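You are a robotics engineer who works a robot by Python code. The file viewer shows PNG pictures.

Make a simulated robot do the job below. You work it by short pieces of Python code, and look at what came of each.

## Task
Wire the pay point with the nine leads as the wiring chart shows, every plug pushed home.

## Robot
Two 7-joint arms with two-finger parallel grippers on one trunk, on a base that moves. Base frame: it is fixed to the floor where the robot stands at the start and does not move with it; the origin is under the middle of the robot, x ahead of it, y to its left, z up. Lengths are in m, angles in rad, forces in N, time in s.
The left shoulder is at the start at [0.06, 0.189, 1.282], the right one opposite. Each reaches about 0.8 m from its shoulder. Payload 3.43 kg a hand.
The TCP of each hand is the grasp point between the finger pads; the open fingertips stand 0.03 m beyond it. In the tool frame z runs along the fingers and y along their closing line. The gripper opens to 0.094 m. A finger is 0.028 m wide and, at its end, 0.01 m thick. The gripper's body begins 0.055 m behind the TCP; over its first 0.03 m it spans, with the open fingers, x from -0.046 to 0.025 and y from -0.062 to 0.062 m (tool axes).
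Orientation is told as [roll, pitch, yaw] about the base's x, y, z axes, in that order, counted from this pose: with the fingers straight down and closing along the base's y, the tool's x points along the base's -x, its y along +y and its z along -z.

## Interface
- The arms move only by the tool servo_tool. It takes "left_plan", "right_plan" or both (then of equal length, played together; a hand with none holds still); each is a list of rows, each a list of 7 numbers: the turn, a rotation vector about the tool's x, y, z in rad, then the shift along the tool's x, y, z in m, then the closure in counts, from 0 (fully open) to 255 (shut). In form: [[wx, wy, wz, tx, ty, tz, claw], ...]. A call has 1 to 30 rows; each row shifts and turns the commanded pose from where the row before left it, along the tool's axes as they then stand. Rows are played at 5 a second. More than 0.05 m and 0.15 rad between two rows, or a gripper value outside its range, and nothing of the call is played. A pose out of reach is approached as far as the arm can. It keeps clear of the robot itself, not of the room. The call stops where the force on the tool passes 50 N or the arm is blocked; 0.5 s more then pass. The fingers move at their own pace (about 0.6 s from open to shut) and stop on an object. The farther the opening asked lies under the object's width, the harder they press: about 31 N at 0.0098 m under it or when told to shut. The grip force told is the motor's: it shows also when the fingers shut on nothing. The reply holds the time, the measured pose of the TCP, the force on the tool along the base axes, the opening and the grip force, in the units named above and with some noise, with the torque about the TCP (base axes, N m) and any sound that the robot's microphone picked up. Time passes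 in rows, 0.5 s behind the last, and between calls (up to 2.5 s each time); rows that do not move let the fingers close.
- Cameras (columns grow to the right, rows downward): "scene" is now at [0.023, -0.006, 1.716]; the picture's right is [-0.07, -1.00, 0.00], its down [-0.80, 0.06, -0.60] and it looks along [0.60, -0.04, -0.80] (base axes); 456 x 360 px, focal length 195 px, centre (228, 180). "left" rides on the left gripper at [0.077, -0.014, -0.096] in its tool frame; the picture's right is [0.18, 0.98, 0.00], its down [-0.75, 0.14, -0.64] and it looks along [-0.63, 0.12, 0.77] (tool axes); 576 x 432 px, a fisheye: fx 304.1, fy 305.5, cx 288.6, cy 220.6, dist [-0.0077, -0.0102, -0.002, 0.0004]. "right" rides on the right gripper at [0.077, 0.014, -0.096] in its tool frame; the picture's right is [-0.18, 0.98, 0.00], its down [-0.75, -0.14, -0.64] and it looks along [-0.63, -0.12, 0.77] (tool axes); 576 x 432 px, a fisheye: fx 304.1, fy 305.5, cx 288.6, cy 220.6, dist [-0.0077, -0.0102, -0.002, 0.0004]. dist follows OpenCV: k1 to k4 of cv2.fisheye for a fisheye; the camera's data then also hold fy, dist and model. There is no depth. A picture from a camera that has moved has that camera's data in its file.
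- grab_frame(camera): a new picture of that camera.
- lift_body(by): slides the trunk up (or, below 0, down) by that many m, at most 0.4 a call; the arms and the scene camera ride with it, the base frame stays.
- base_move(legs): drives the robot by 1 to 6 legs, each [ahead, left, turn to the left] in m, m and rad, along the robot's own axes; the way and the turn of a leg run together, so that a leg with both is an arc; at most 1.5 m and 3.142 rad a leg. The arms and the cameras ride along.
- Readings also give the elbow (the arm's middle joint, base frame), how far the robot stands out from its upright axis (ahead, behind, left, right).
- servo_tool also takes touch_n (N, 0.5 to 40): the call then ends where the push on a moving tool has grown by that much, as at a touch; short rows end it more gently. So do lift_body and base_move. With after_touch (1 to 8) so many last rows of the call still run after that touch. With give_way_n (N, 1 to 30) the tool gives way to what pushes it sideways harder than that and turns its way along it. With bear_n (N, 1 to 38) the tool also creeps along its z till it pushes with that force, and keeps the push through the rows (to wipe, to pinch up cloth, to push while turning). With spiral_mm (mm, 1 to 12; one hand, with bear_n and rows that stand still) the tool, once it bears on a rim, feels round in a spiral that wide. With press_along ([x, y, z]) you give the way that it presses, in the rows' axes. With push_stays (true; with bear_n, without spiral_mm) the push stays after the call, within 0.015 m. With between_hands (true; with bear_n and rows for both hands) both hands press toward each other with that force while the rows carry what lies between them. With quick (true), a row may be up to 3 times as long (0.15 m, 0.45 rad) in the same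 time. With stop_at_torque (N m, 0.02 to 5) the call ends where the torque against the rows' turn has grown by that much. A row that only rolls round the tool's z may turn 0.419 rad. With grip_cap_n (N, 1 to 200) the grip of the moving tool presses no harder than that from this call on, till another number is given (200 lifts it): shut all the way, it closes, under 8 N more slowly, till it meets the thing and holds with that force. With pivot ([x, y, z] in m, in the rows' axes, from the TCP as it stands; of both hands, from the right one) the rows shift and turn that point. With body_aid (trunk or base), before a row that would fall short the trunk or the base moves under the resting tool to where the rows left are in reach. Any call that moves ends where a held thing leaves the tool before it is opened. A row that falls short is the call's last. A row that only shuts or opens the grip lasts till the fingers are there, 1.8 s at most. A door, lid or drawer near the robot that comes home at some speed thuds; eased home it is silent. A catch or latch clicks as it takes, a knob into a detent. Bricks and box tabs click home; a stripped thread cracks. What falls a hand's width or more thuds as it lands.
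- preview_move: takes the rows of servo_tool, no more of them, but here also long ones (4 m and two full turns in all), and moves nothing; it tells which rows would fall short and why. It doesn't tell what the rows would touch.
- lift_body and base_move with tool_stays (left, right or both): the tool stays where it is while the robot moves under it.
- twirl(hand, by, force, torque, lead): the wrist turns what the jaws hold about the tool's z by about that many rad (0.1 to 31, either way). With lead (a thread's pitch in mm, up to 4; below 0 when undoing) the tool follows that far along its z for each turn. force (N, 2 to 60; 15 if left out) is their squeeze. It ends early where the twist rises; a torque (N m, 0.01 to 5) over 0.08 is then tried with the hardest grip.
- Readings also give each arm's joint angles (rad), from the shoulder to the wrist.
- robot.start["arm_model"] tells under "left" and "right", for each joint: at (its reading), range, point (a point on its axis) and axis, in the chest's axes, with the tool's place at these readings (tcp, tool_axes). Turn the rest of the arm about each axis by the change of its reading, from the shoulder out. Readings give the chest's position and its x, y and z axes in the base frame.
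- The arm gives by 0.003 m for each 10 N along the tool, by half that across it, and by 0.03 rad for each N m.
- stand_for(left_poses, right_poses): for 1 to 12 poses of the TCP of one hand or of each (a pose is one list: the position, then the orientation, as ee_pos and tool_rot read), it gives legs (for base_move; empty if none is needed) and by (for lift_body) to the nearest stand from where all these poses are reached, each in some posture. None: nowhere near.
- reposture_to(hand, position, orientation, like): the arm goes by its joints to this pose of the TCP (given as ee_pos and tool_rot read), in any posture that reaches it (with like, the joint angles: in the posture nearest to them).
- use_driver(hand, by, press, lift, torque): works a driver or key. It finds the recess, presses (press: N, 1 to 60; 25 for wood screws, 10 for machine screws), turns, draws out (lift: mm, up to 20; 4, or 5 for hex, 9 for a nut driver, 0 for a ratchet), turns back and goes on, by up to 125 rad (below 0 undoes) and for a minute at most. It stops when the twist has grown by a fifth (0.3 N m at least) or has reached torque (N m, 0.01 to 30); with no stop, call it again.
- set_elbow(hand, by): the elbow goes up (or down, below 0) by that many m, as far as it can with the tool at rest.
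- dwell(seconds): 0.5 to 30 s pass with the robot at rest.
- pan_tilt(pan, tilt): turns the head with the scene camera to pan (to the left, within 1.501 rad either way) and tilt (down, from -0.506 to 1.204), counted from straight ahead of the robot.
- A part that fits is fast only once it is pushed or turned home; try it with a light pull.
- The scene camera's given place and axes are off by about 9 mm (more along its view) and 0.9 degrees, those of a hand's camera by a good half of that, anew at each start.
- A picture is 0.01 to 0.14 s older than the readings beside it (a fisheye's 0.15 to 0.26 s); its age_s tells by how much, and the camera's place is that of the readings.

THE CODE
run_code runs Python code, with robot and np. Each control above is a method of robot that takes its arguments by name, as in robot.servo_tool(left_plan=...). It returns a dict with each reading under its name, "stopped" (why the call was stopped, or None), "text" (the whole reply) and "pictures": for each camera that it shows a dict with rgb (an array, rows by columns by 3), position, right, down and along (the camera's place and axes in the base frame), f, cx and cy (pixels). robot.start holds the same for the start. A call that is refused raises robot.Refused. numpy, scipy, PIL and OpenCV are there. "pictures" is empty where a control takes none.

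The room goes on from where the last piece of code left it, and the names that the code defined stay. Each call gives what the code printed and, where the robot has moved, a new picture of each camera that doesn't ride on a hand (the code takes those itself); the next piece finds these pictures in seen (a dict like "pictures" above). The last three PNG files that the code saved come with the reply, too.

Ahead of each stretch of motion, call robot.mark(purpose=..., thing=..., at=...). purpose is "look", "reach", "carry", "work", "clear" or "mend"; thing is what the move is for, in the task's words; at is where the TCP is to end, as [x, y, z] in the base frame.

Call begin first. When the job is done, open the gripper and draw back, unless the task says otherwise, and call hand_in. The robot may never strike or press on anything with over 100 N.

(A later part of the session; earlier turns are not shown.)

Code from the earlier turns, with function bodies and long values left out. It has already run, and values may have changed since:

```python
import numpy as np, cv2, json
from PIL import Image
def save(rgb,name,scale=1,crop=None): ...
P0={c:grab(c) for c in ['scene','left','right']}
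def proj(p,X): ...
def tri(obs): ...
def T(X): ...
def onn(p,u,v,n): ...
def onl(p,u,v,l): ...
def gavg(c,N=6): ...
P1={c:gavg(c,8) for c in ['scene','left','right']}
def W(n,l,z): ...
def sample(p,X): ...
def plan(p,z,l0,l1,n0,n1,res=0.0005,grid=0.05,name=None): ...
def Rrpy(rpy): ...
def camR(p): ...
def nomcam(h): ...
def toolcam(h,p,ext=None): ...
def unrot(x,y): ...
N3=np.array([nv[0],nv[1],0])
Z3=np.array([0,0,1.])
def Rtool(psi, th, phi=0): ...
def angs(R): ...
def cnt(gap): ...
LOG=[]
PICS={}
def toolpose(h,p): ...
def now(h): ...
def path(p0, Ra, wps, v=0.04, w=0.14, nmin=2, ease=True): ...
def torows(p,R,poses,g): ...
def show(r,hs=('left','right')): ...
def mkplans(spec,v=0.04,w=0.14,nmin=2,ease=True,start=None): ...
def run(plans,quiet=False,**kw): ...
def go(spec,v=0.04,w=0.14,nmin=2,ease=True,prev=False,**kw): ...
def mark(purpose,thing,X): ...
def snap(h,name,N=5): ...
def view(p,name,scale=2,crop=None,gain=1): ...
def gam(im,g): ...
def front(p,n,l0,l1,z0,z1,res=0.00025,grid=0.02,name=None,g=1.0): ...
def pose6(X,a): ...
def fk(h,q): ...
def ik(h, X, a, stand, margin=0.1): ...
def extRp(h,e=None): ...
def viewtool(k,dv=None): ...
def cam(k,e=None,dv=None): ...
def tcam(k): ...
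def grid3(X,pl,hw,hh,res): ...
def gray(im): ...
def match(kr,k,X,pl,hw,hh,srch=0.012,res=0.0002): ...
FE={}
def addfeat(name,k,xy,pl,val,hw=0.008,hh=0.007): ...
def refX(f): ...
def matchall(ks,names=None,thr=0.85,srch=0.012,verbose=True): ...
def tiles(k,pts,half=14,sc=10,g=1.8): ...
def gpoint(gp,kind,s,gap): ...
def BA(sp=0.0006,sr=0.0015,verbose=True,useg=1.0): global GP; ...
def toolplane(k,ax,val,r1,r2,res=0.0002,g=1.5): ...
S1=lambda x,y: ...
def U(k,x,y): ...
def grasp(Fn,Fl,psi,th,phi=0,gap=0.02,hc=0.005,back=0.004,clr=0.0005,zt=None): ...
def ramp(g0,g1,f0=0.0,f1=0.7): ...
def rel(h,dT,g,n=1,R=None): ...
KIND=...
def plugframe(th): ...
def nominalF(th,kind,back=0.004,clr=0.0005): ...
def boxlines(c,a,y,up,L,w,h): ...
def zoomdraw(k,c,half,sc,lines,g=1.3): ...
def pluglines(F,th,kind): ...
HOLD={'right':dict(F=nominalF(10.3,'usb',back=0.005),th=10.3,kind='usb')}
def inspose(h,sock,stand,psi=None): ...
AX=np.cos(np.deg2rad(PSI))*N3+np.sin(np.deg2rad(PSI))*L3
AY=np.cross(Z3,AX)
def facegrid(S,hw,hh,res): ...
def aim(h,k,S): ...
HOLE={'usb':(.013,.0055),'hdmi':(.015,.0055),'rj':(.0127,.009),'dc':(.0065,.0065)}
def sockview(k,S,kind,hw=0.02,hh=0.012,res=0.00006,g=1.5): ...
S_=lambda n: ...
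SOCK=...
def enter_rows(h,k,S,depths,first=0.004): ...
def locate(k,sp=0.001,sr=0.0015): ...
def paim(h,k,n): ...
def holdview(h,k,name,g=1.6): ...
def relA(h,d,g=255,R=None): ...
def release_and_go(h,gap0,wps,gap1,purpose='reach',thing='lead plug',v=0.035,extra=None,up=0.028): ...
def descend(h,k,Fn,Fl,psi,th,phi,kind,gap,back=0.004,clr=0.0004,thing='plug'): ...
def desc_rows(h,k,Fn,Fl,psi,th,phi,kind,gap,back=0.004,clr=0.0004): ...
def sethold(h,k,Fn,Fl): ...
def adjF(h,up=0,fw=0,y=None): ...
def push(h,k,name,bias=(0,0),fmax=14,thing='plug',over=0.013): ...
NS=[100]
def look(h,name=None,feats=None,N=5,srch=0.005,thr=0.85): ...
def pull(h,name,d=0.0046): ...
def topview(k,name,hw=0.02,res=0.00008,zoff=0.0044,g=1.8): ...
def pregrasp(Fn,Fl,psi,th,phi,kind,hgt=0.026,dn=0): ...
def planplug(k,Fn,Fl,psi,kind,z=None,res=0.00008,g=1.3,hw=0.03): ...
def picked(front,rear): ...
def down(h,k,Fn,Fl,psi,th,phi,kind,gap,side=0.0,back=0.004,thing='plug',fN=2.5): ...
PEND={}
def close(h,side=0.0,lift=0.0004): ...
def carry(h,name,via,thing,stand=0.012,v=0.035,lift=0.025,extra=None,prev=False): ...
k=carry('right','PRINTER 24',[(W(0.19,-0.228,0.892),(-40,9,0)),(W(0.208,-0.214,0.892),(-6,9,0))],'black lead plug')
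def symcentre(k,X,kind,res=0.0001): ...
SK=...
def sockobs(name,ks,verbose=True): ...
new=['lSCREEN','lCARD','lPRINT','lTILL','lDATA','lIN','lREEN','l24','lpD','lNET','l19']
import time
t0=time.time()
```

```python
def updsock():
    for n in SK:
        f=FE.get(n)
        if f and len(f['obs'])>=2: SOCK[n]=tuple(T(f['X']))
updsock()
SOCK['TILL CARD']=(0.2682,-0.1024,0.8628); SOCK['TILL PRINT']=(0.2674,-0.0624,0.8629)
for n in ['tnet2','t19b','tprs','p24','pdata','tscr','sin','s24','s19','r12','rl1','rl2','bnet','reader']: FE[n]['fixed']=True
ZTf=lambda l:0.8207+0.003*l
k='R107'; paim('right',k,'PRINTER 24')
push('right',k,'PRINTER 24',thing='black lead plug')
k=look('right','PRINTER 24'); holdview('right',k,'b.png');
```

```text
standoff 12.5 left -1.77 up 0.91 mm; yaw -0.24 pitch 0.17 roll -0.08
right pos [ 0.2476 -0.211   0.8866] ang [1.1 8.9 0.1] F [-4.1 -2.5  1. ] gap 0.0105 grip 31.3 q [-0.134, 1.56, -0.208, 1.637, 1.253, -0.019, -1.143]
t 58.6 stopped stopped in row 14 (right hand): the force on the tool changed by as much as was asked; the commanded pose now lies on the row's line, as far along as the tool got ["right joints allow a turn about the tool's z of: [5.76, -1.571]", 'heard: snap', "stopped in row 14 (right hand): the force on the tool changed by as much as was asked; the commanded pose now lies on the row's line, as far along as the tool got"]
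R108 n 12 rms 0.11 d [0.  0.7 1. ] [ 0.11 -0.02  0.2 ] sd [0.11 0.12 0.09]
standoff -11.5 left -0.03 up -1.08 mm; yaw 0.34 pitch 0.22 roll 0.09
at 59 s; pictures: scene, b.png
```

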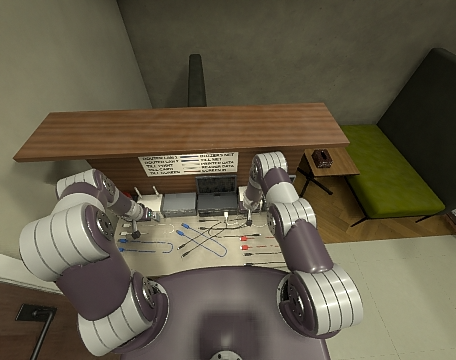

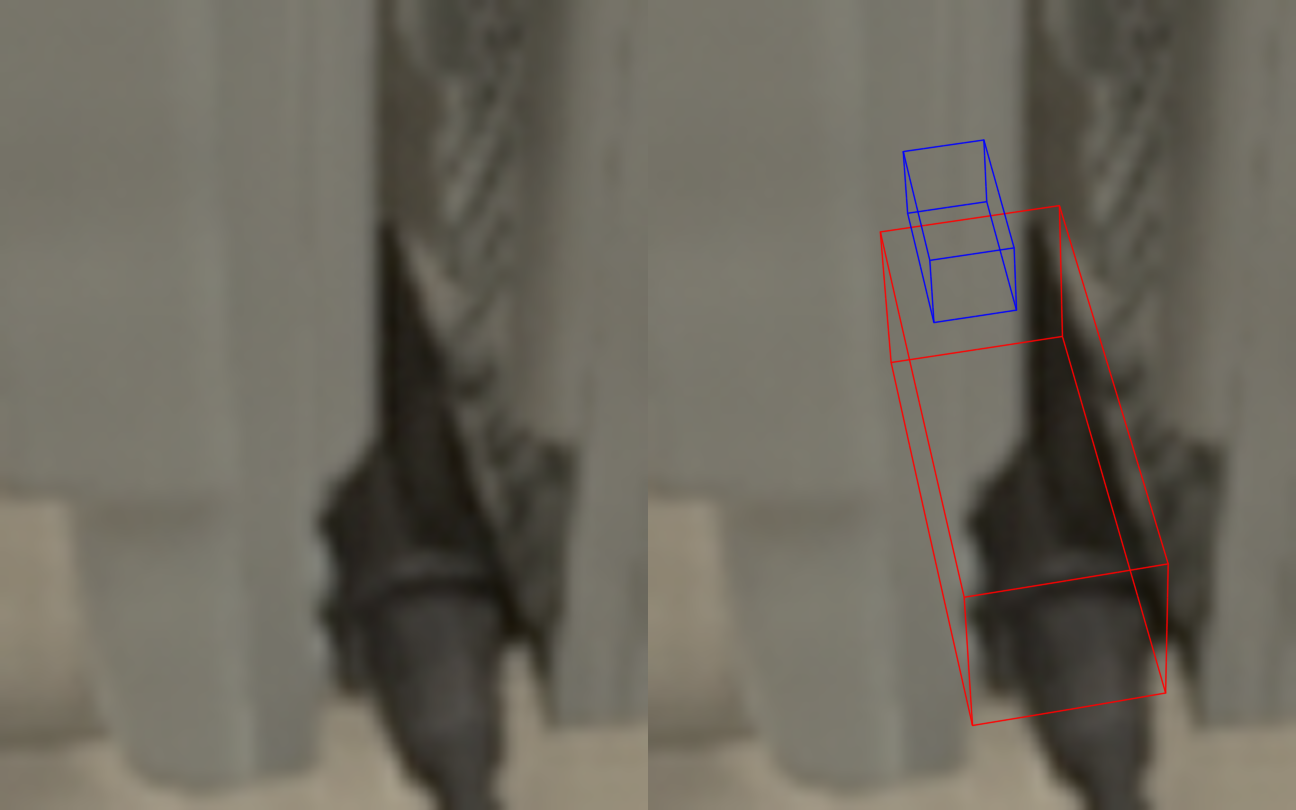

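```python
k=pull('right','PRINTER 24',d=0.004)
for r in LOG: print(r['clock'],round(r['chest position'][2],3),r['trunk travel left (down, up)'],T(r['left_ee_pos']),r['right_joint angles'])
```

```text
pull: F [ 1.8 -3.1 -0.7] gap 0.0105 None []
R109 n 12 rms 0.11 d [-0.2 -1.5  0.1] [ 0.1  -0.03  0.08] sd [0.11 0.11 0.09]
standoff -11.4 left -0.06 up -1.07 mm; yaw 0.08 pitch -0.03 roll -0.17
5.7 1.282 [-0.854, 0.136] [0.122  0.3123 0.9677] [-0.154, 0.408, 0.958, 1.564, 0.665, -0.065, -0.517]
7.5 1.281 [-0.854, 0.136] [0.2005 0.2646 0.9682] [-0.157, 0.421, 0.934, 1.583, 0.672, -0.066, -0.524]
10.3 1.281 [-0.854, 0.136] [0.2007 0.2646 0.9676] [0.253, 1.339, -0.162, 1.759, 2.276, -0.202, -1.175]
13.2 1.281 [-0.854, 0.136] [0.2006 0.2646 0.9675] [0.237, 1.428, -0.134, 1.662, 2.136, -0.194, -1.028]
15.1 1.281 [-0.854, 0.136] [0.2007 0.2646 0.9676] [0.237, 1.417, -0.122, 1.669, 2.075, -0.185, -0.965]
19.5 1.291 [-0.854, 0.136] [0.2004 0.2659 0.9679] [-0.421, 1.374, -0.208, 1.796, 1.742, -0.07, -1.337]
21.4 1.291 [-0.864, 0.126] [0.2001 0.266  0.968 ] [-0.401, 1.398, -0.216, 1.74, 2.281, -0.084, -1.908]
24.4 1.291 [-0.864, 0.126] [0.2006 0.2658 0.9679] [-0.394, 1.405, -0.215, 1.696, 2.592, -0.113, -2.229]
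25.6 1.291 [-0.864, 0.126] [0.2024 0.2661 0.967 ] [-0.398, 1.398, -0.209, 1.71, 2.433, -0.096, -2.063]
27.3 1.292 [-0.864, 0.126] [0.2011 0.2675 0.9671] [-0.401, 1.403, -0.211, 1.698, 2.478, -0.11, -2.105]
30.9 1.294 [-0.856, 0.134] [0.2015 0.2653 0.9667] [0.3, 1.424, -0.208, 1.63, 2.855, -0.15, -1.621]
33.2 1.294 [-0.859, 0.131] [0.2017 0.2651 0.9667] [0.271, 1.541, -0.209, 1.478, 2.758, -0.246, -1.506]
36.5 1.294 [-0.859, 0.131] [0.2015 0.2651 0.9667] [0.178, 1.141, 0.271, 1.517, 0.244, 0.101, -0.442]
39.4 1.294 [-0.866, 0.124] [0.2018 0.2654 0.9666] [0.162, 1.197, 0.199, 1.454, 0.105, 0.187, -0.286]
40.3 1.293 [-0.866, 0.124] [0.2021 0.2652 0.9665] [0.162, 1.182, 0.22, 1.473, 0.15, 0.141, -0.333]
41.8 1.294 [-0.866, 0.124] [0.2016 0.2654 0.9666] [0.161, 1.187, 0.215, 1.468, 0.136, 0.15, -0.316]
43.0 1.294 [-0.858, 0.132] [0.2016 0.2654 0.9665] [0.166, 0.866, 0.52, 1.555, 0.506, 0.077, -0.777]
45.2 1.287 [-0.86, 0.13] [0.2019 0.2651 0.9685] [0.166, 0.838, 0.529, 1.564, 0.44, 0.089, -0.71]
49.0 1.287 [-0.86, 0.13] [0.2019 0.2655 0.9684] [-0.152, 1.319, -0.11, 1.892, 1.981, -0.168, -0.223]
51.4 1.287 [-0.86, 0.13] [0.2019 0.2654 0.9685] [-0.136, 1.391, -0.089, 1.81, 1.927, -0.164, -0.166]
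51.9 1.287 [-0.86, 0.13] [0.202  0.2654 0.9684] [-0.138, 1.386, -0.08, 1.813, 1.904, -0.162, -0.143]
55.2 1.287 [-0.86, 0.13] [0.2021 0.2654 0.9685] [-0.143, 1.143, 0.192, 1.688, 0.532, -0.045, -0.414]
58.6 1.351 [-0.92, 0.07] [0.2015 0.2653 0.9684] [-0.134, 1.56, -0.208, 1.637, 1.253, -0.019, -1.143]
59.5 1.35 [-0.923, 0.067] [0.2021 0.2651 0.9685] [-0.14, 1.555, -0.201, 1.641, 1.243, -0.024, -1.126]
at 60 s; pictures: scene
```

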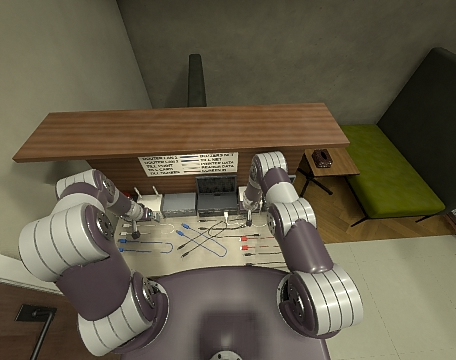

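```python
KIND['dc']['nl']=0.010
def flow(h,gap0,wps,gap1,thing,v=0.035,extra=None,up=0.026,purpose='reach',what='plug just seated'):
    p,R=now(h); A=angs(R)
    first=[(p-R[:,2]*up-N3*0.004,(A[0],A[1],A[2]))]
    spec={h:(first+wps,lambda n:[cnt(gap0)]*min(4,n)+[cnt(gap1 if abs(gap1-gap0)>0.003 else gap0)]*max(0,n-4))}
    if extra: spec.update(extra)
    pl=mkplans(spec,v)
    pv=robot.preview_move(**pl)['text']
    if 'every row is in reach' not in pv: print('PREVIEW',pv); return None
    mark('clear',what,first[0][0])
    run({h+'_plan':[[0,0,0,0,0,0,cnt(gap0)]]},quiet=True)
    print('opened: gap',LOG[-1][h+'_finger_gap'],'F',LOG[-1][h+'_ft_force'],LOG[-1]['stopped'])
    pl=mkplans(spec,v)
    mark(purpose,thing,wps[-1][0])
    r=run(pl); print('chest z',r['chest position'][2])
    return r
ZT=ZTf(-0.19)
X,A=pregrasp(0.094,-0.1685,90,9,0,'hdmi')
flow('right',0.0195,[(W(0.17,-0.205,0.925),(30,9,0)),(W(0.105,-0.197,0.905),(80,9,0)),(X,A)],0.029,'red lead plug')
```

```text
opened: gap 0.0193 F [1.0, 0.1, -0.4] None
right pos [ 0.2421 -0.2101  0.8869] ang [ 1.2  8.1 -0.1] F [0.3 0.4 0. ] gap 0.0193 grip 0.1 q [-0.14, 1.55, -0.194, 1.649, 1.237, -0.019, -1.122]
t 61.0 stopped stopped in row 2 (right hand): the arm was blocked (forearm on something outside); the commanded pose is now the measured one ["right joints allow a turn about the tool's z of: [5.76, -2.094]", 'the right forearm leant on something, up to 48 N', 'hardest press of base, trunk or arm so far: 34 N', 'stops so far: 1', 'stopped in row 2 (right hand): the arm was blocked (forearm on something outside); the commanded pose is now the measured one']
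chest z 1.3503
at 61 s; hardest press of base, trunk or arm so far: 34 N; pictures: scene
```

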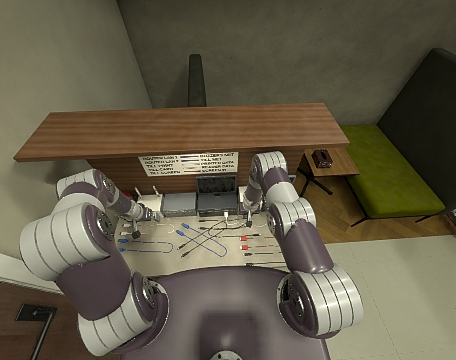

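```python
r=LOG[-1]; print('elbows',T(r['left_elbow']),T(r['right_elbow']))
for x in LOG: print(x['clock'],T(x['right_elbow']),T(x['left_elbow']))
ps=gavg('scene',6); PS3=ps
save(ps['rgb'],'a.png',3); 
Image.fromarray(np.vstack([cv2.resize(P1['scene']['rgb'][60:140,15:385],None,fx=3.5,fy=3.5,interpolation=cv2.INTER_CUBIC),cv2.resize(P0['scene']['rgb'][35:115,15:385],None,fx=3.5,fy=3.5,interpolation=cv2.INTER_CUBIC),cv2.resize(ps['rgb'][95:175,5:375],None,fx=3.5,fy=3.5,interpolation=cv2.INTER_CUBIC)])).save('b.png')
k=look('right','PRINTER 24'); view(PICS[k],'c.png',2,gain=1.3)
```

```text
elbows [0.0423 0.2174 1.4139] [ 0.1399 -0.2231  1.3544]
5.7 [-0.0375 -0.1825  1.4293] [-0.0392  0.2642  1.4134]
7.5 [ 0.0493 -0.2293  1.4271] [0.0405 0.2174 1.4092]
10.3 [ 0.1259 -0.344   1.3499] [0.0405 0.2174 1.4092]
13.2 [ 0.1329 -0.3421  1.3135] [0.0405 0.2174 1.4092]
15.1 [ 0.1347 -0.3404  1.3172] [0.0405 0.2174 1.4092]
19.5 [ 0.1081 -0.136   1.3543] [0.0403 0.2124 1.4108]
21.4 [ 0.1125 -0.1391  1.349 ] [0.0403 0.2124 1.4108]
24.4 [ 0.1175 -0.1465  1.3443] [0.0405 0.2143 1.4125]
25.6 [ 0.1141 -0.1415  1.3442] [0.0418 0.2158 1.4141]
27.3 [ 0.113  -0.1417  1.3456] [0.0413 0.2144 1.414 ]
30.9 [ 0.1261 -0.3613  1.3397] [0.0413 0.2144 1.414 ]
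33.2 [ 0.1301 -0.3505  1.3038] [0.0413 0.2144 1.414 ]
36.5 [ 0.1231 -0.3213  1.346 ] [0.0358 0.2138 1.412 ]
39.4 [ 0.1293 -0.3166  1.343 ] [0.0411 0.2127 1.4111]
40.3 [ 0.1275 -0.3182  1.3489] [0.0386 0.217  1.4101]
41.8 [ 0.1289 -0.3169  1.3452] [0.0421 0.2163 1.4129]
43.0 [ 0.1017 -0.315   1.3929] [0.0421 0.2163 1.4129]
45.2 [ 0.097  -0.3112  1.3915] [0.0384 0.2177 1.414 ]
49.0 [ 0.1338 -0.2168  1.352 ] [0.0384 0.2177 1.414 ]
51.4 [ 0.1392 -0.2206  1.3233] [0.0384 0.2177 1.414 ]
51.9 [ 0.1384 -0.2234  1.3266] [0.0384 0.2177 1.414 ]
55.2 [ 0.1283 -0.2228  1.3555] [0.037  0.2153 1.4126]
58.6 [ 0.1401 -0.2209  1.3529] [0.0416 0.2139 1.4127]
59.5 [ 0.1389 -0.2221  1.3535] [0.0415 0.212  1.4151]
60.3 [ 0.1387 -0.2201  1.3542] [0.0415 0.212  1.4151]
61.0 [ 0.1399 -0.2231  1.3544] [0.0423 0.2174 1.4139]
no features
standoff -4.4 left 2.02 up -1.59 mm; yaw 0.24 pitch -0.79 roll -0.07
at 61 s; hardest press of base, trunk or arm so far: 34 N; pictures: a.png, b.png, c.png
```

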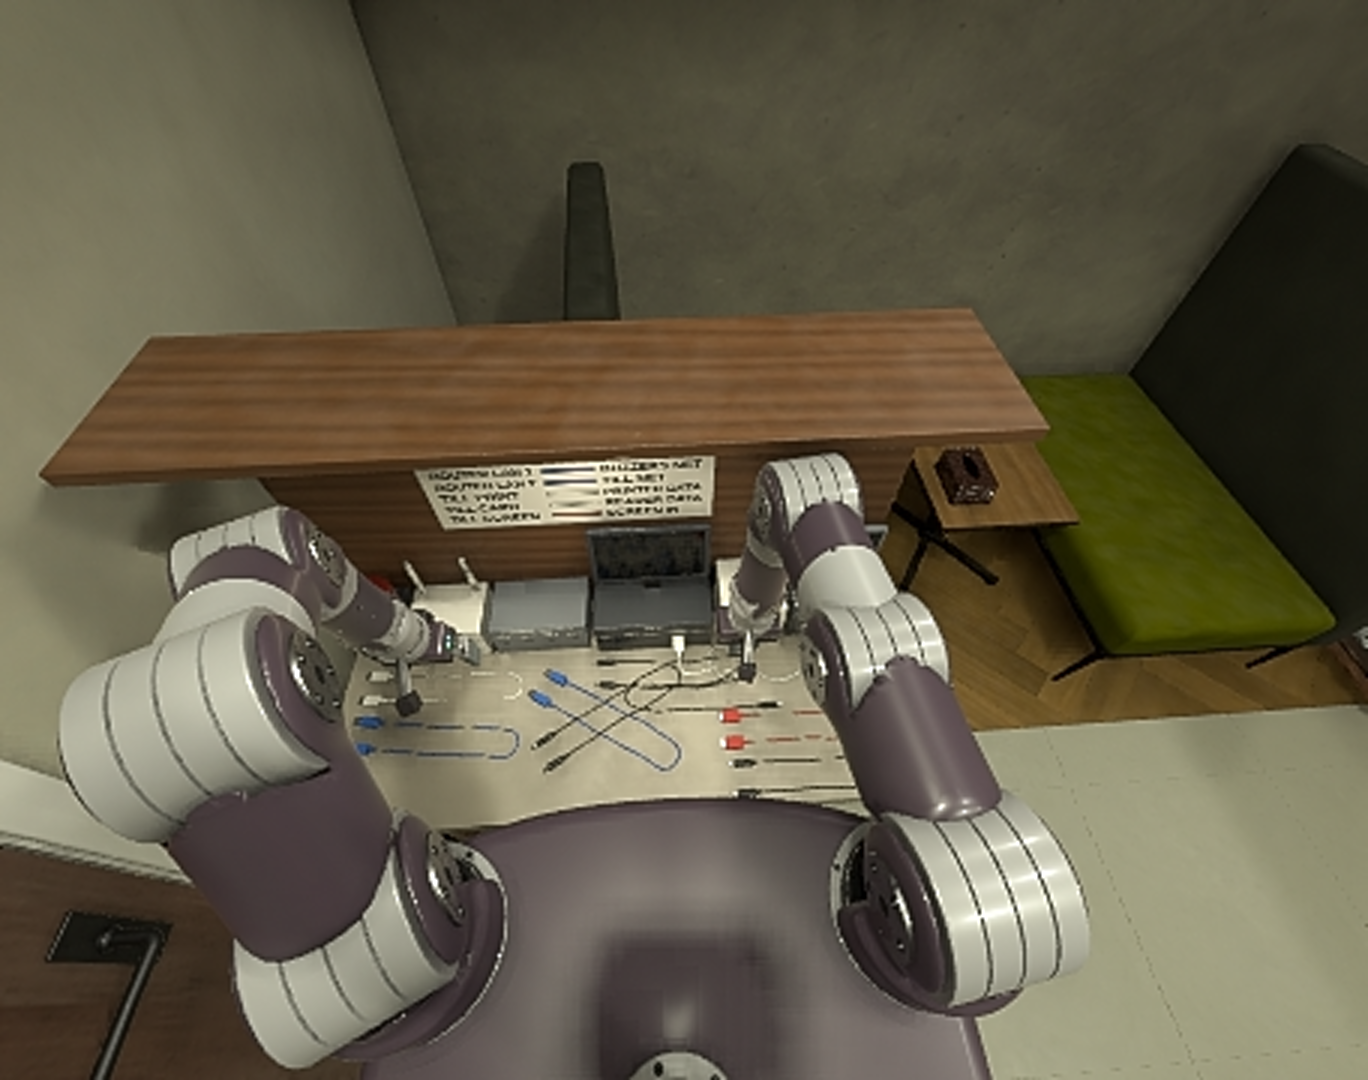

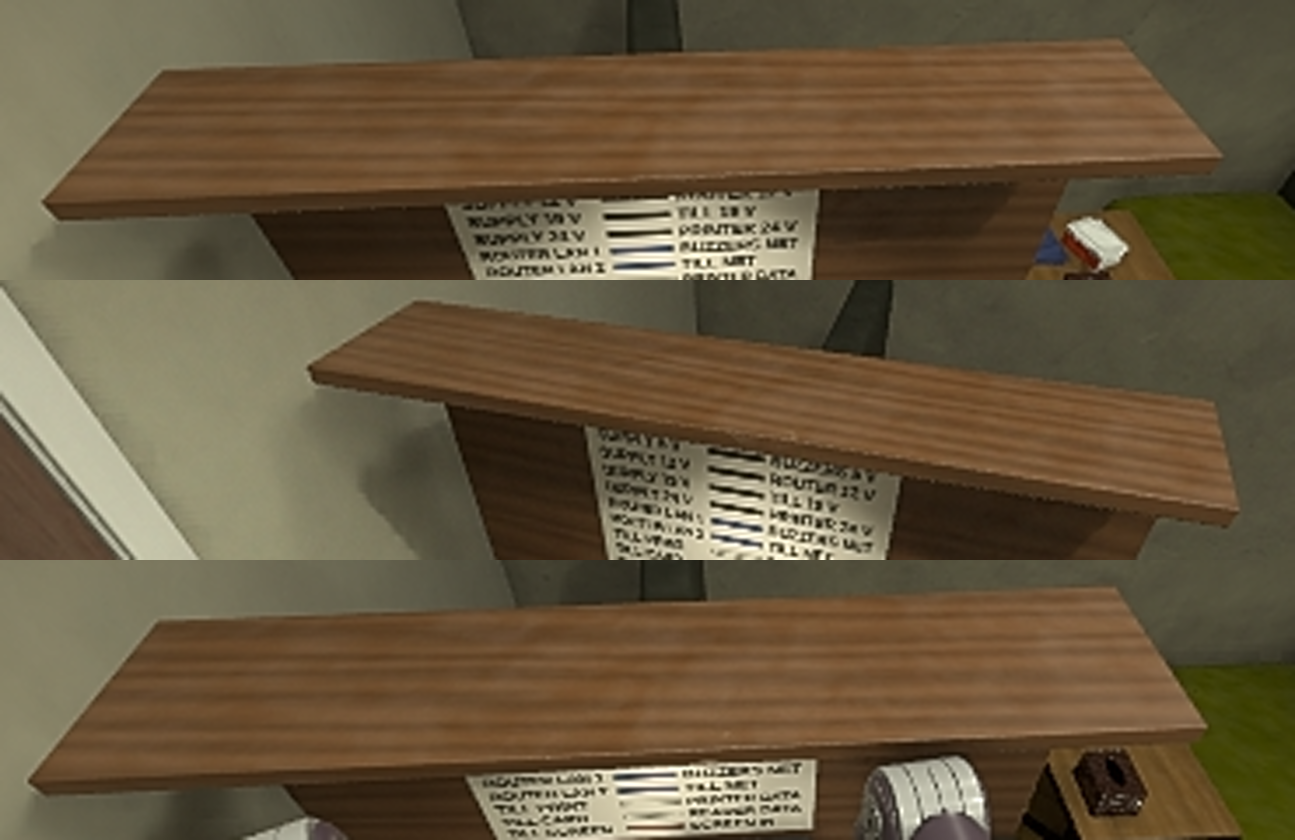

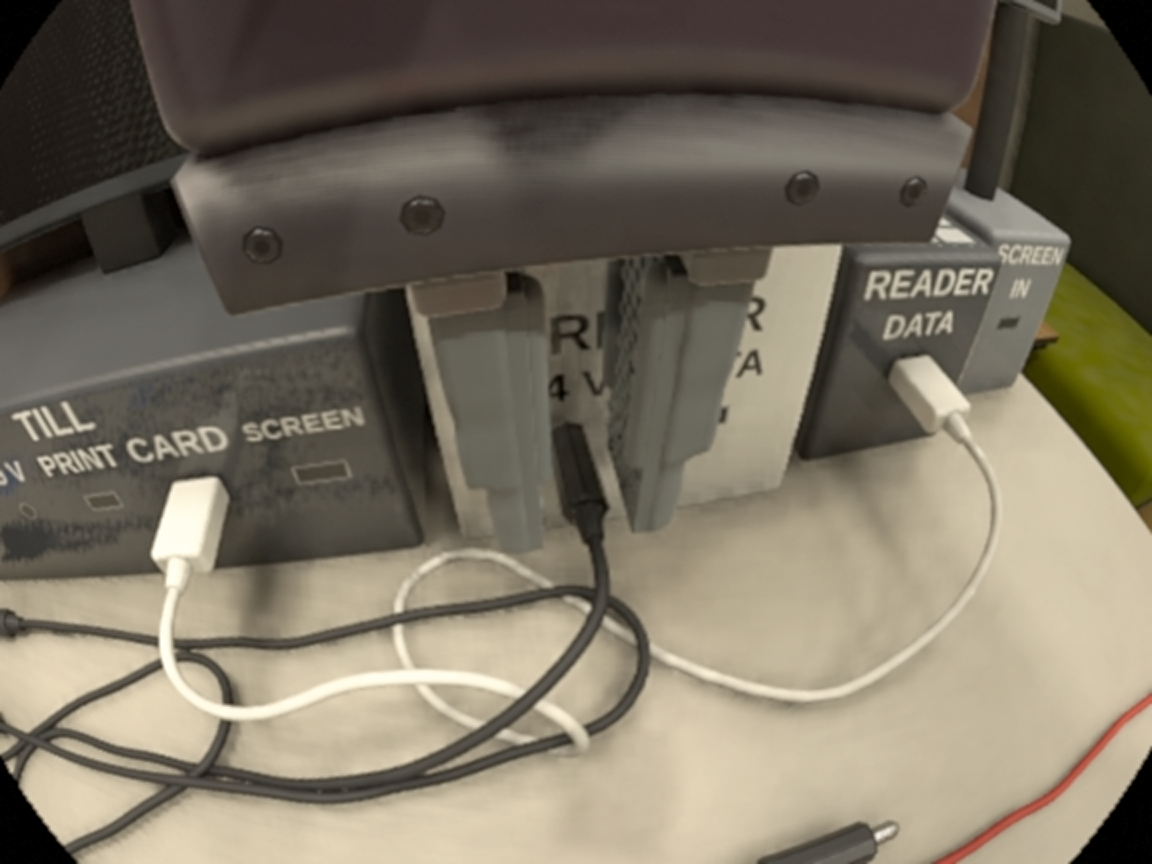

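```python
fs=[n for n,f in FE.items() if f.get('fixed',f['pl']=='f')]
matchall([k],fs,thr=0.85,srch=0.012,verbose=False); locate(k,sp=0.01,sr=0.02); paim('right',k,'PRINTER 24')
for x in LOG[-4:]: print(x['clock'],x['robot x, y, heading'],x['chest position'],x['chest axes'][0],T(x['right_ee_pos']))
Image.fromarray(np.hstack([topview('R109','PRINTER 24',zoff=0.005),topview(k,'PRINTER 24',zoff=0.005)])).save('a.png')
B=lambda i,x,y:([P1['scene'],P0['scene'],PS3][i],[15,15,5][i]+x/3.5-.5,[60,35,95][i]+(y-280*i)/3.5-.5)
for nm,o in dict(FLtop=[(0,45,203),(1,308,368),(2,30,781)],FLbot=[(0,58,220),(1,316,385),(2,44,795)],FRtop=[(0,1222,155),(1,1238,509),(2,1206,728)],FRbot=[(0,1212,170),(1,1229,525),(2,1197,742)]).items():
    X,e=tri([B(*q) for q in o]); print(nm,T(X),np.round(e,4))
print(k)
```

```text
R110 n 12 rms 0.08 d [ 1.1 -1.   5.8] [ 0.   -0.38  0.09] sd [0.17 0.13 0.31]
standoff -5.7 left 1.16 up 4.44 mm; yaw 0.33 pitch -0.44 roll 0.06
58.6 [0.2697, 0.0613, -0.371] [0.2706, 0.0607, 1.3512] [0.932, -0.3625, -0.0013] [ 0.2476 -0.211   0.8866]
59.5 [0.2696, 0.0613, -0.371] [0.2713, 0.0602, 1.35] [0.9319, -0.3626, -0.0025] [ 0.2476 -0.2108  0.8867]
60.3 [0.2695, 0.0614, -0.371] [0.2706, 0.062, 1.3502] [0.932, -0.3625, -0.0022] [ 0.2472 -0.2109  0.8881]
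61.0 [0.2695, 0.0613, -0.371] [0.2705, 0.0621, 1.3503] [0.932, -0.3626, -0.0021] [ 0.2421 -0.2101  0.8869]
FLtop [0.1999 0.4737 1.3929] [0.0005 0.0032 0.0027]
FLbot [0.2033 0.4793 1.3742] [0.0013 0.0048 0.0037]
FRtop [ 0.1856 -0.4664  1.396 ] [0.0008 0.0015 0.0021]
FRbot [ 0.1859 -0.4666  1.381 ] [0.0008 0.0019 0.0027]
R110
at 61 s; hardest press of base, trunk or arm so far: 34 N; pictures: a.png
```

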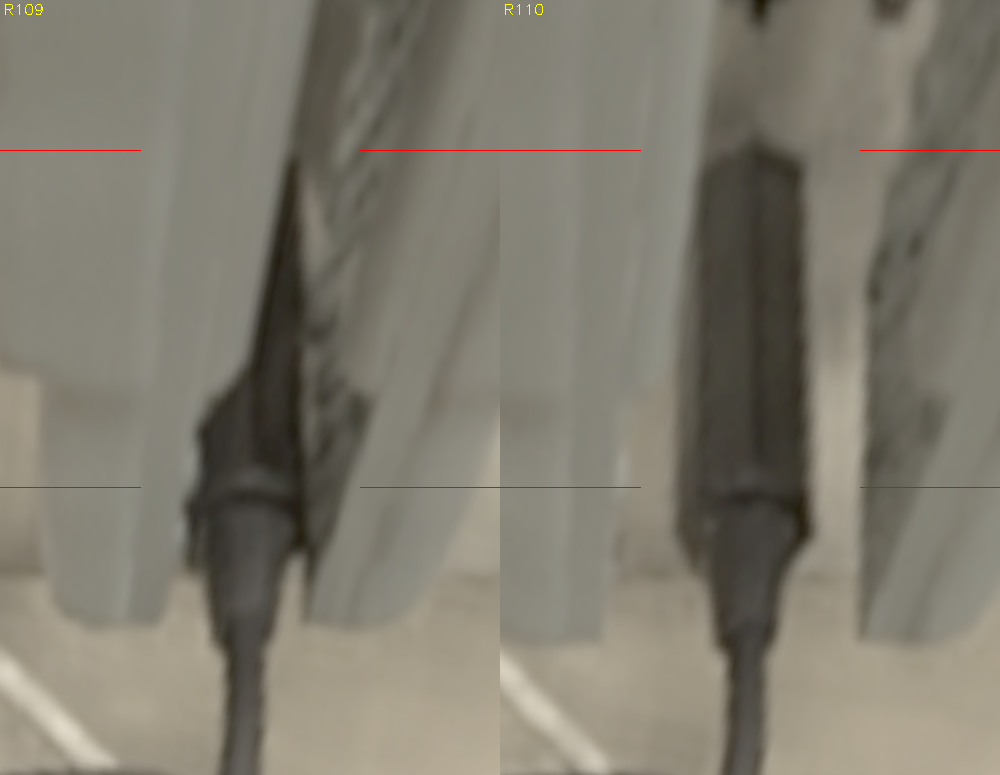

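```python
r=robot.dwell(seconds=0.5); show(r,['right']); LOG.append({k:v for k,v in r.items() if k!='pictures'})
k=look('right','PRINTER 24',srch=0.012); locate(k,sp=0.01,sr=0.02); paim('right',k,'PRINTER 24'); print(PICS[k]['age_s'])
```

```text
right pos [ 0.2418 -0.2103  0.8867] ang [ 1.2  7.9 -0.3] F [ 0.4 -0.2  0.2] gap 0.0193 grip 0.0 q [-0.14, 1.548, -0.195, 1.655, 1.244, -0.019, -1.129]
t 61.5 stopped None ['the right forearm leant on something, up to 19 N', 'hardest press of base, trunk or arm so far: 34 N', 'stops so far: 1']
R111 n 12 rms 0.1 d [ 0.9  0.4 -0.6] [ 0.13 -0.03  0.15] sd [0.12 0.12 0.1 ]
standoff -3.8 left 1.18 up -2.85 mm; yaw 0.41 pitch -1.00 roll -0.11
R111 n 12 rms 0.08 d [ 0.8  0.2 -0.6] [ 0.16 -0.1   0.21] sd [0.14 0.12 0.32]
standoff -3.8 left 1.09 up -2.81 mm; yaw 0.47 pitch -0.94 roll -0.07
0.216
at 62 s; hardest press of base, trunk or arm so far: 34 N; pictures: scene
```

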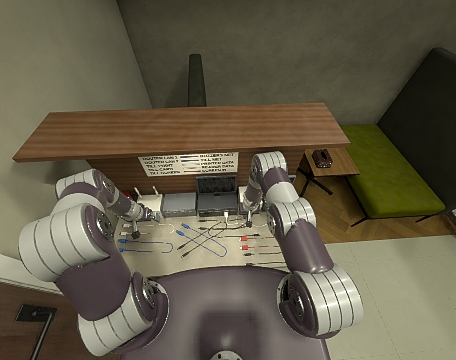

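```python
mark('mend','right elbow off the shelf',now('right')[0])
r=robot.set_elbow(hand='right',by=-0.07); show(r,['right']); LOG.append({k:v for k,v in r.items() if k!='pictures'})
print('elbow',T(r['right_elbow']),'chest',r['chest position'][2])
```

```text
right pos [ 0.2426 -0.21    0.8881] ang [ 1.1  8.4 -0.3] F [ 0.4 -0.2 -0.9] gap 0.0193 grip 0.1 q [-0.14, 1.454, -0.093, 1.641, 1.236, -0.023, -1.122]
t 63.6 stopped None ['right hand out of reach, approached as far as the arm can: row 1', 'the right forearm leant on something, up to 21 N', 'hardest press of base, trunk or arm so far: 34 N', 'stops so far: 1']
elbow [ 0.1381 -0.2221  1.3526] chest 1.3361
at 64 s; hardest press of base, trunk or arm so far: 34 N; pictures: scene
```

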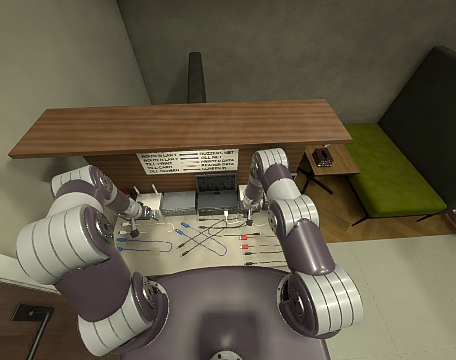

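```python
p,R=now('right'); A=angs(R); tip=p+0.03*R[:,2]
def attip(tipw,a): return tipw-0.03*Rtool(*a)[:,2],a
w1=attip(tip-N3*0.003+Z3*0.002,(A[0],15,0)); w2=attip(tip-N3*0.012+Z3*0.012,(A[0],24,0))
mark('mend','right elbow off the shelf',w2[0])
r=go({'right':([w1,w2],None)},v=0.02,w=0.08)
if r: print('elbow',T(r['right_elbow']),'chest',r['chest position'][2])
```

```text
right pos [ 0.2217 -0.211   0.8972] ang [ 1.1 24.4 -0.2] F [-0.2 -0.6 -0.5] gap 0.0297 grip 0.1 q [-0.169, 0.681, 1.56, 0.592, 0.49, -0.129, -0.356]
t 65.0 stopped None ["right joints allow a turn about the tool's z of: [3.84, -2.967]", 'hardest press of base, trunk or arm so far: 34 N', 'stops so far: 1']
  err right [ 0.36  0.26 -1.06] [ 0.04  0.38 -0.06]
elbow [ 0.022  -0.2336  1.3311] chest 1.3336
at 65 s; hardest press of base, trunk or arm so far: 34 N; pictures: scene
```

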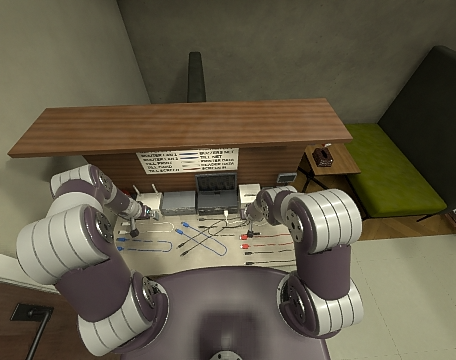

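```python
print(LOG[-1]['left_joint angles'])
mark('mend','trunk lower, elbows clear of the shelf',now('right')[0])
r=robot.lift_body(by=-0.19,tool_stays='both'); show(r); LOG.append({k:v for k,v in r.items() if k!='pictures'})
print('elbows',T(r['left_elbow']),T(r['right_elbow']),'chest',r['chest position'][2])
```

```text
[0.447, 0.576, 1.115, 1.131, 0.935, 0.143, -1.358]
left pos [0.2016 0.266  0.9697] ang [-0.  14.8 -0.4] F [-0.6 -0.3  0.1] gap 0.094 grip 0.1 q [0.447, 0.562, 1.122, 1.133, 0.904, 0.147, -1.326]
right pos [ 0.2212 -0.2115  0.8959] ang [ 1.1 24.3 -0.1] F [ 0.2  0.2 -0.2] gap 0.0297 grip 0.1 q [-0.166, 0.663, 1.581, 0.579, 0.529, -0.119, -0.396]
t 67.0 stopped None ['right hand out of reach, approached as far as the arm can: row 1', 'hardest press of base, trunk or arm so far: 34 N', 'stops so far: 1']
elbows [0.0394 0.2181 1.4155] [ 0.0209 -0.2337  1.3288] chest 1.3308
at 67 s; hardest press of base, trunk or arm so far: 34 N; pictures: scene
```

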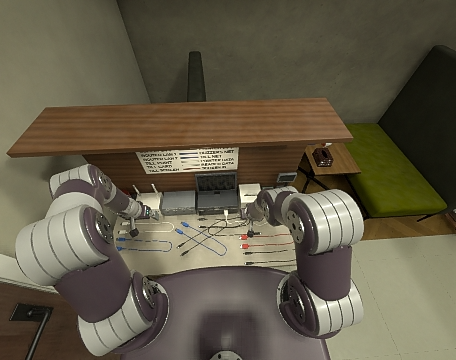

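```python
X,A=pregrasp(0.094,-0.1685,90,9,0,'hdmi')
DZ=0.19
mark('mend','trunk lower, elbows clear of the shelf',X+Z3*DZ)
r=go({'right':([(W(0.195,-0.21,0.915),(4,24,0)),(W(0.115,-0.203,0.97),(30,20,0)),(X+Z3*DZ,A)],cnt(0.029))},v=0.035)
if r:
    print('elbow',T(r['right_elbow']),'chest',r['chest position'][2])
    if r['stopped'] is None:
        mark('reach','red lead plug',X)
        r=robot.lift_body(by=-DZ,tool_stays='left'); show(r); LOG.append({k:v for k,v in r.items() if k!='pictures'})
        print('elbows',T(r['left_elbow']),T(r['right_elbow']),'chest',r['chest position'][2])
```

```text
right pos [ 0.0939 -0.1953  1.0691] ang [90.2  8.8  0.1] F [-0.   0.3 -0.8] gap 0.0297 grip 0.1 q [-0.141, 0.518, 0.387, 2.187, -1.749, -0.157, 0.314]
t 70.2 stopped None ["right joints allow a turn about the tool's z of: [3.142, -4.363]", 'hardest press of base, trunk or arm so far: 34 N', 'stops so far: 1']
  err right [ 0.73 -0.08  2.1 ] [ 0.3  -0.18  0.02]
elbow [ 0.0457 -0.2328  1.5361] chest 1.3308
left pos [0.201  0.2654 0.9704] ang [-0.  14.8 -0.4] F [-0.4  0.4 -0.3] gap 0.094 grip 0.1 q [0.445, 0.445, 0.939, 1.401, 0.756, 0.168, -1.176]
right pos [ 0.0947 -0.1965  0.9929] ang [90.2  8.9  0.1] F [-0.7  0.9  0.6] gap 0.0297 grip 0.1 q [-0.138, 0.485, 0.539, 2.075, -1.703, -0.157, 0.267]
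t 73.7 stopped None ['right hand out of reach, approached as far as the arm can: row 1', 'hardest press of base, trunk or arm so far: 34 N', 'stops so far: 1']
elbows [0.0307 0.2135 1.4124] [ 0.0483 -0.2351  1.467 ] chest 1.2725
at 74 s; hardest press of base, trunk or arm so far: 34 N; pictures: scene
```

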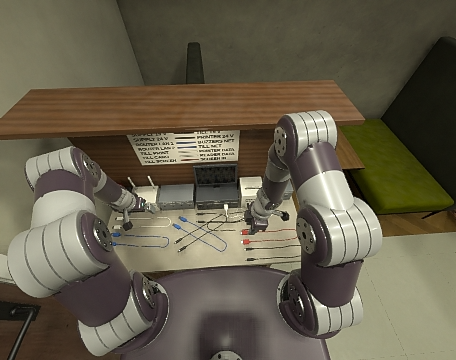

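```python
plan(cam('L3'),0.8305,0.46,0.30,0.09,0.29,res=0.0002,grid=0.01,name='a.png')
plan(cam('L2'),0.8305,0.46,0.30,0.09,0.29,res=0.0002,grid=0.01,name='b.png');
```

```text
at 74 s; hardest press of base, trunk or arm so far: 34 N; pictures: a.png, b.png
```

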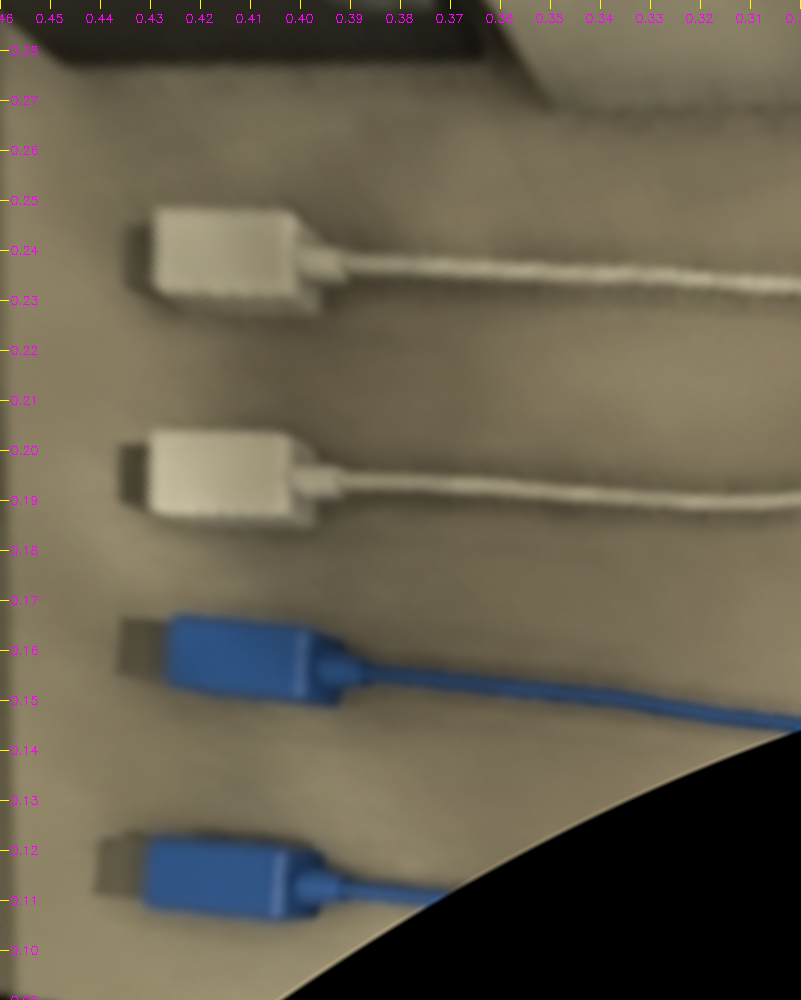

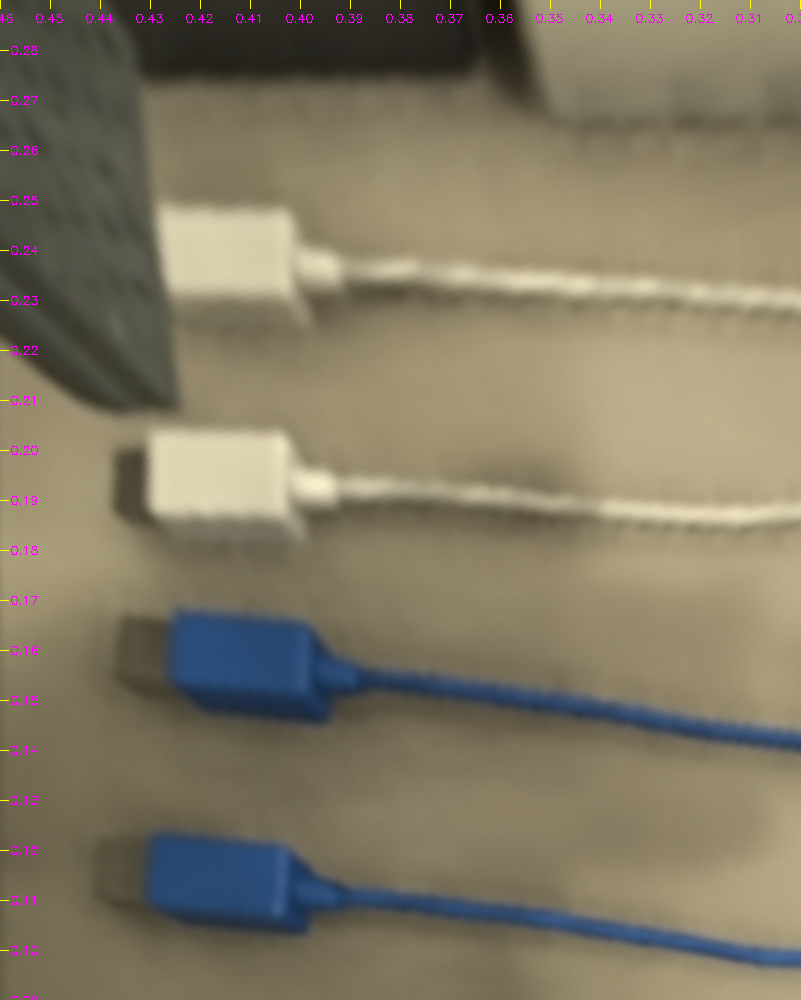

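```python
ZT=ZTf(0.41); XL,AL=pregrasp(0.1955,0.430,88.5,9,0,'usb',hgt=0.03)
ZT=ZTf(-0.19); XR,AR=pregrasp(0.094,-0.1685,90,9,0,'hdmi')
DZ=float(now('right')[0][2]-XR[2]); print(DZ)
mark('reach','white lead plug',XL+Z3*DZ)
r=go({'left':([(W(0.185,0.335,0.985),(45,12,0)),(XL+Z3*DZ,AL)],ramp(0,cnt(0.028)))},v=0.035)
if r and r['stopped'] is None:
    print('elbows',T(r['left_elbow']),T(r['right_elbow']),'chest',r['chest position'][2])
    DZ=float(min(now('right')[0][2]-XR[2],now('left')[0][2]-XL[2]+0.003))
    mark('reach','red lead plug',XR)
    r=robot.lift_body(by=-DZ); show(r); LOG.append({k:v for k,v in r.items() if k!='pictures'})
    print('elbows',T(r['left_elbow']),T(r['right_elbow']),'chest',r['chest position'][2])
    robot.dwell(seconds=0.5)
    kr=look('right'); kl=look('left'); view(PICS[kr],'a.png',2,gain=1.2); view(PICS[kl],'b.png',2,gain=1.3)
    Image.fromarray(planplug(kr,0.094,-0.1685,90,'hdmi')).save('c.png')
```

```text
0.11467747621937419
left pos [0.1948 0.4026 0.9956] ang [88.5  9.   0. ] F [0.  0.5 0.4] gap 0.0282 grip 0.1 q [0.614, 1.129, -0.262, 1.768, 2.836, -0.428, -1.934]
t 77.9 stopped None ["left joints allow a turn about the tool's z of: [1.047, -4.887]", 'hardest press of base, trunk or arm so far: 34 N', 'stops so far: 1']
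  err left [ 0.25  0.18 -2.65] [ 0.   -0.07 -0.02]
elbows [0.0575 0.2767 1.4206] [ 0.0485 -0.2343  1.4651] chest 1.2748
left pos [0.1942 0.4035 0.8828] ang [88.5  9.   0. ] F [ 0.8  0.4 -0.1] gap 0.0282 grip 0.0 q [0.616, 1.122, -0.269, 1.773, 2.841, -0.435, -1.941]
right pos [ 0.0945 -0.1957  0.8801] ang [90.2  8.9  0. ] F [ 0.   0.  -0.1] gap 0.0297 grip 0.0 q [-0.138, 0.485, 0.536, 2.079, -1.695, -0.157, 0.258]
t 79.9 stopped None ['hardest press of base, trunk or arm so far: 34 N', 'stops so far: 1']
elbows [0.059  0.2775 1.3068] [ 0.0491 -0.2336  1.3532] chest 1.157
R112 n 2 rms 0.02 d [ 0.4 -0.   0.8] [-0.   -0.02 -0.  ] sd [0.94 0.39 0.44]
L113 n 1 rms 0.02 d [0.1 0.7 0.7] [-0.   -0.01  0.01] sd [0.77 0.33 0.66]
at 80 s; hardest press of base, trunk or arm so far: 34 N; pictures: scene, a.png, b.png, c.png
```

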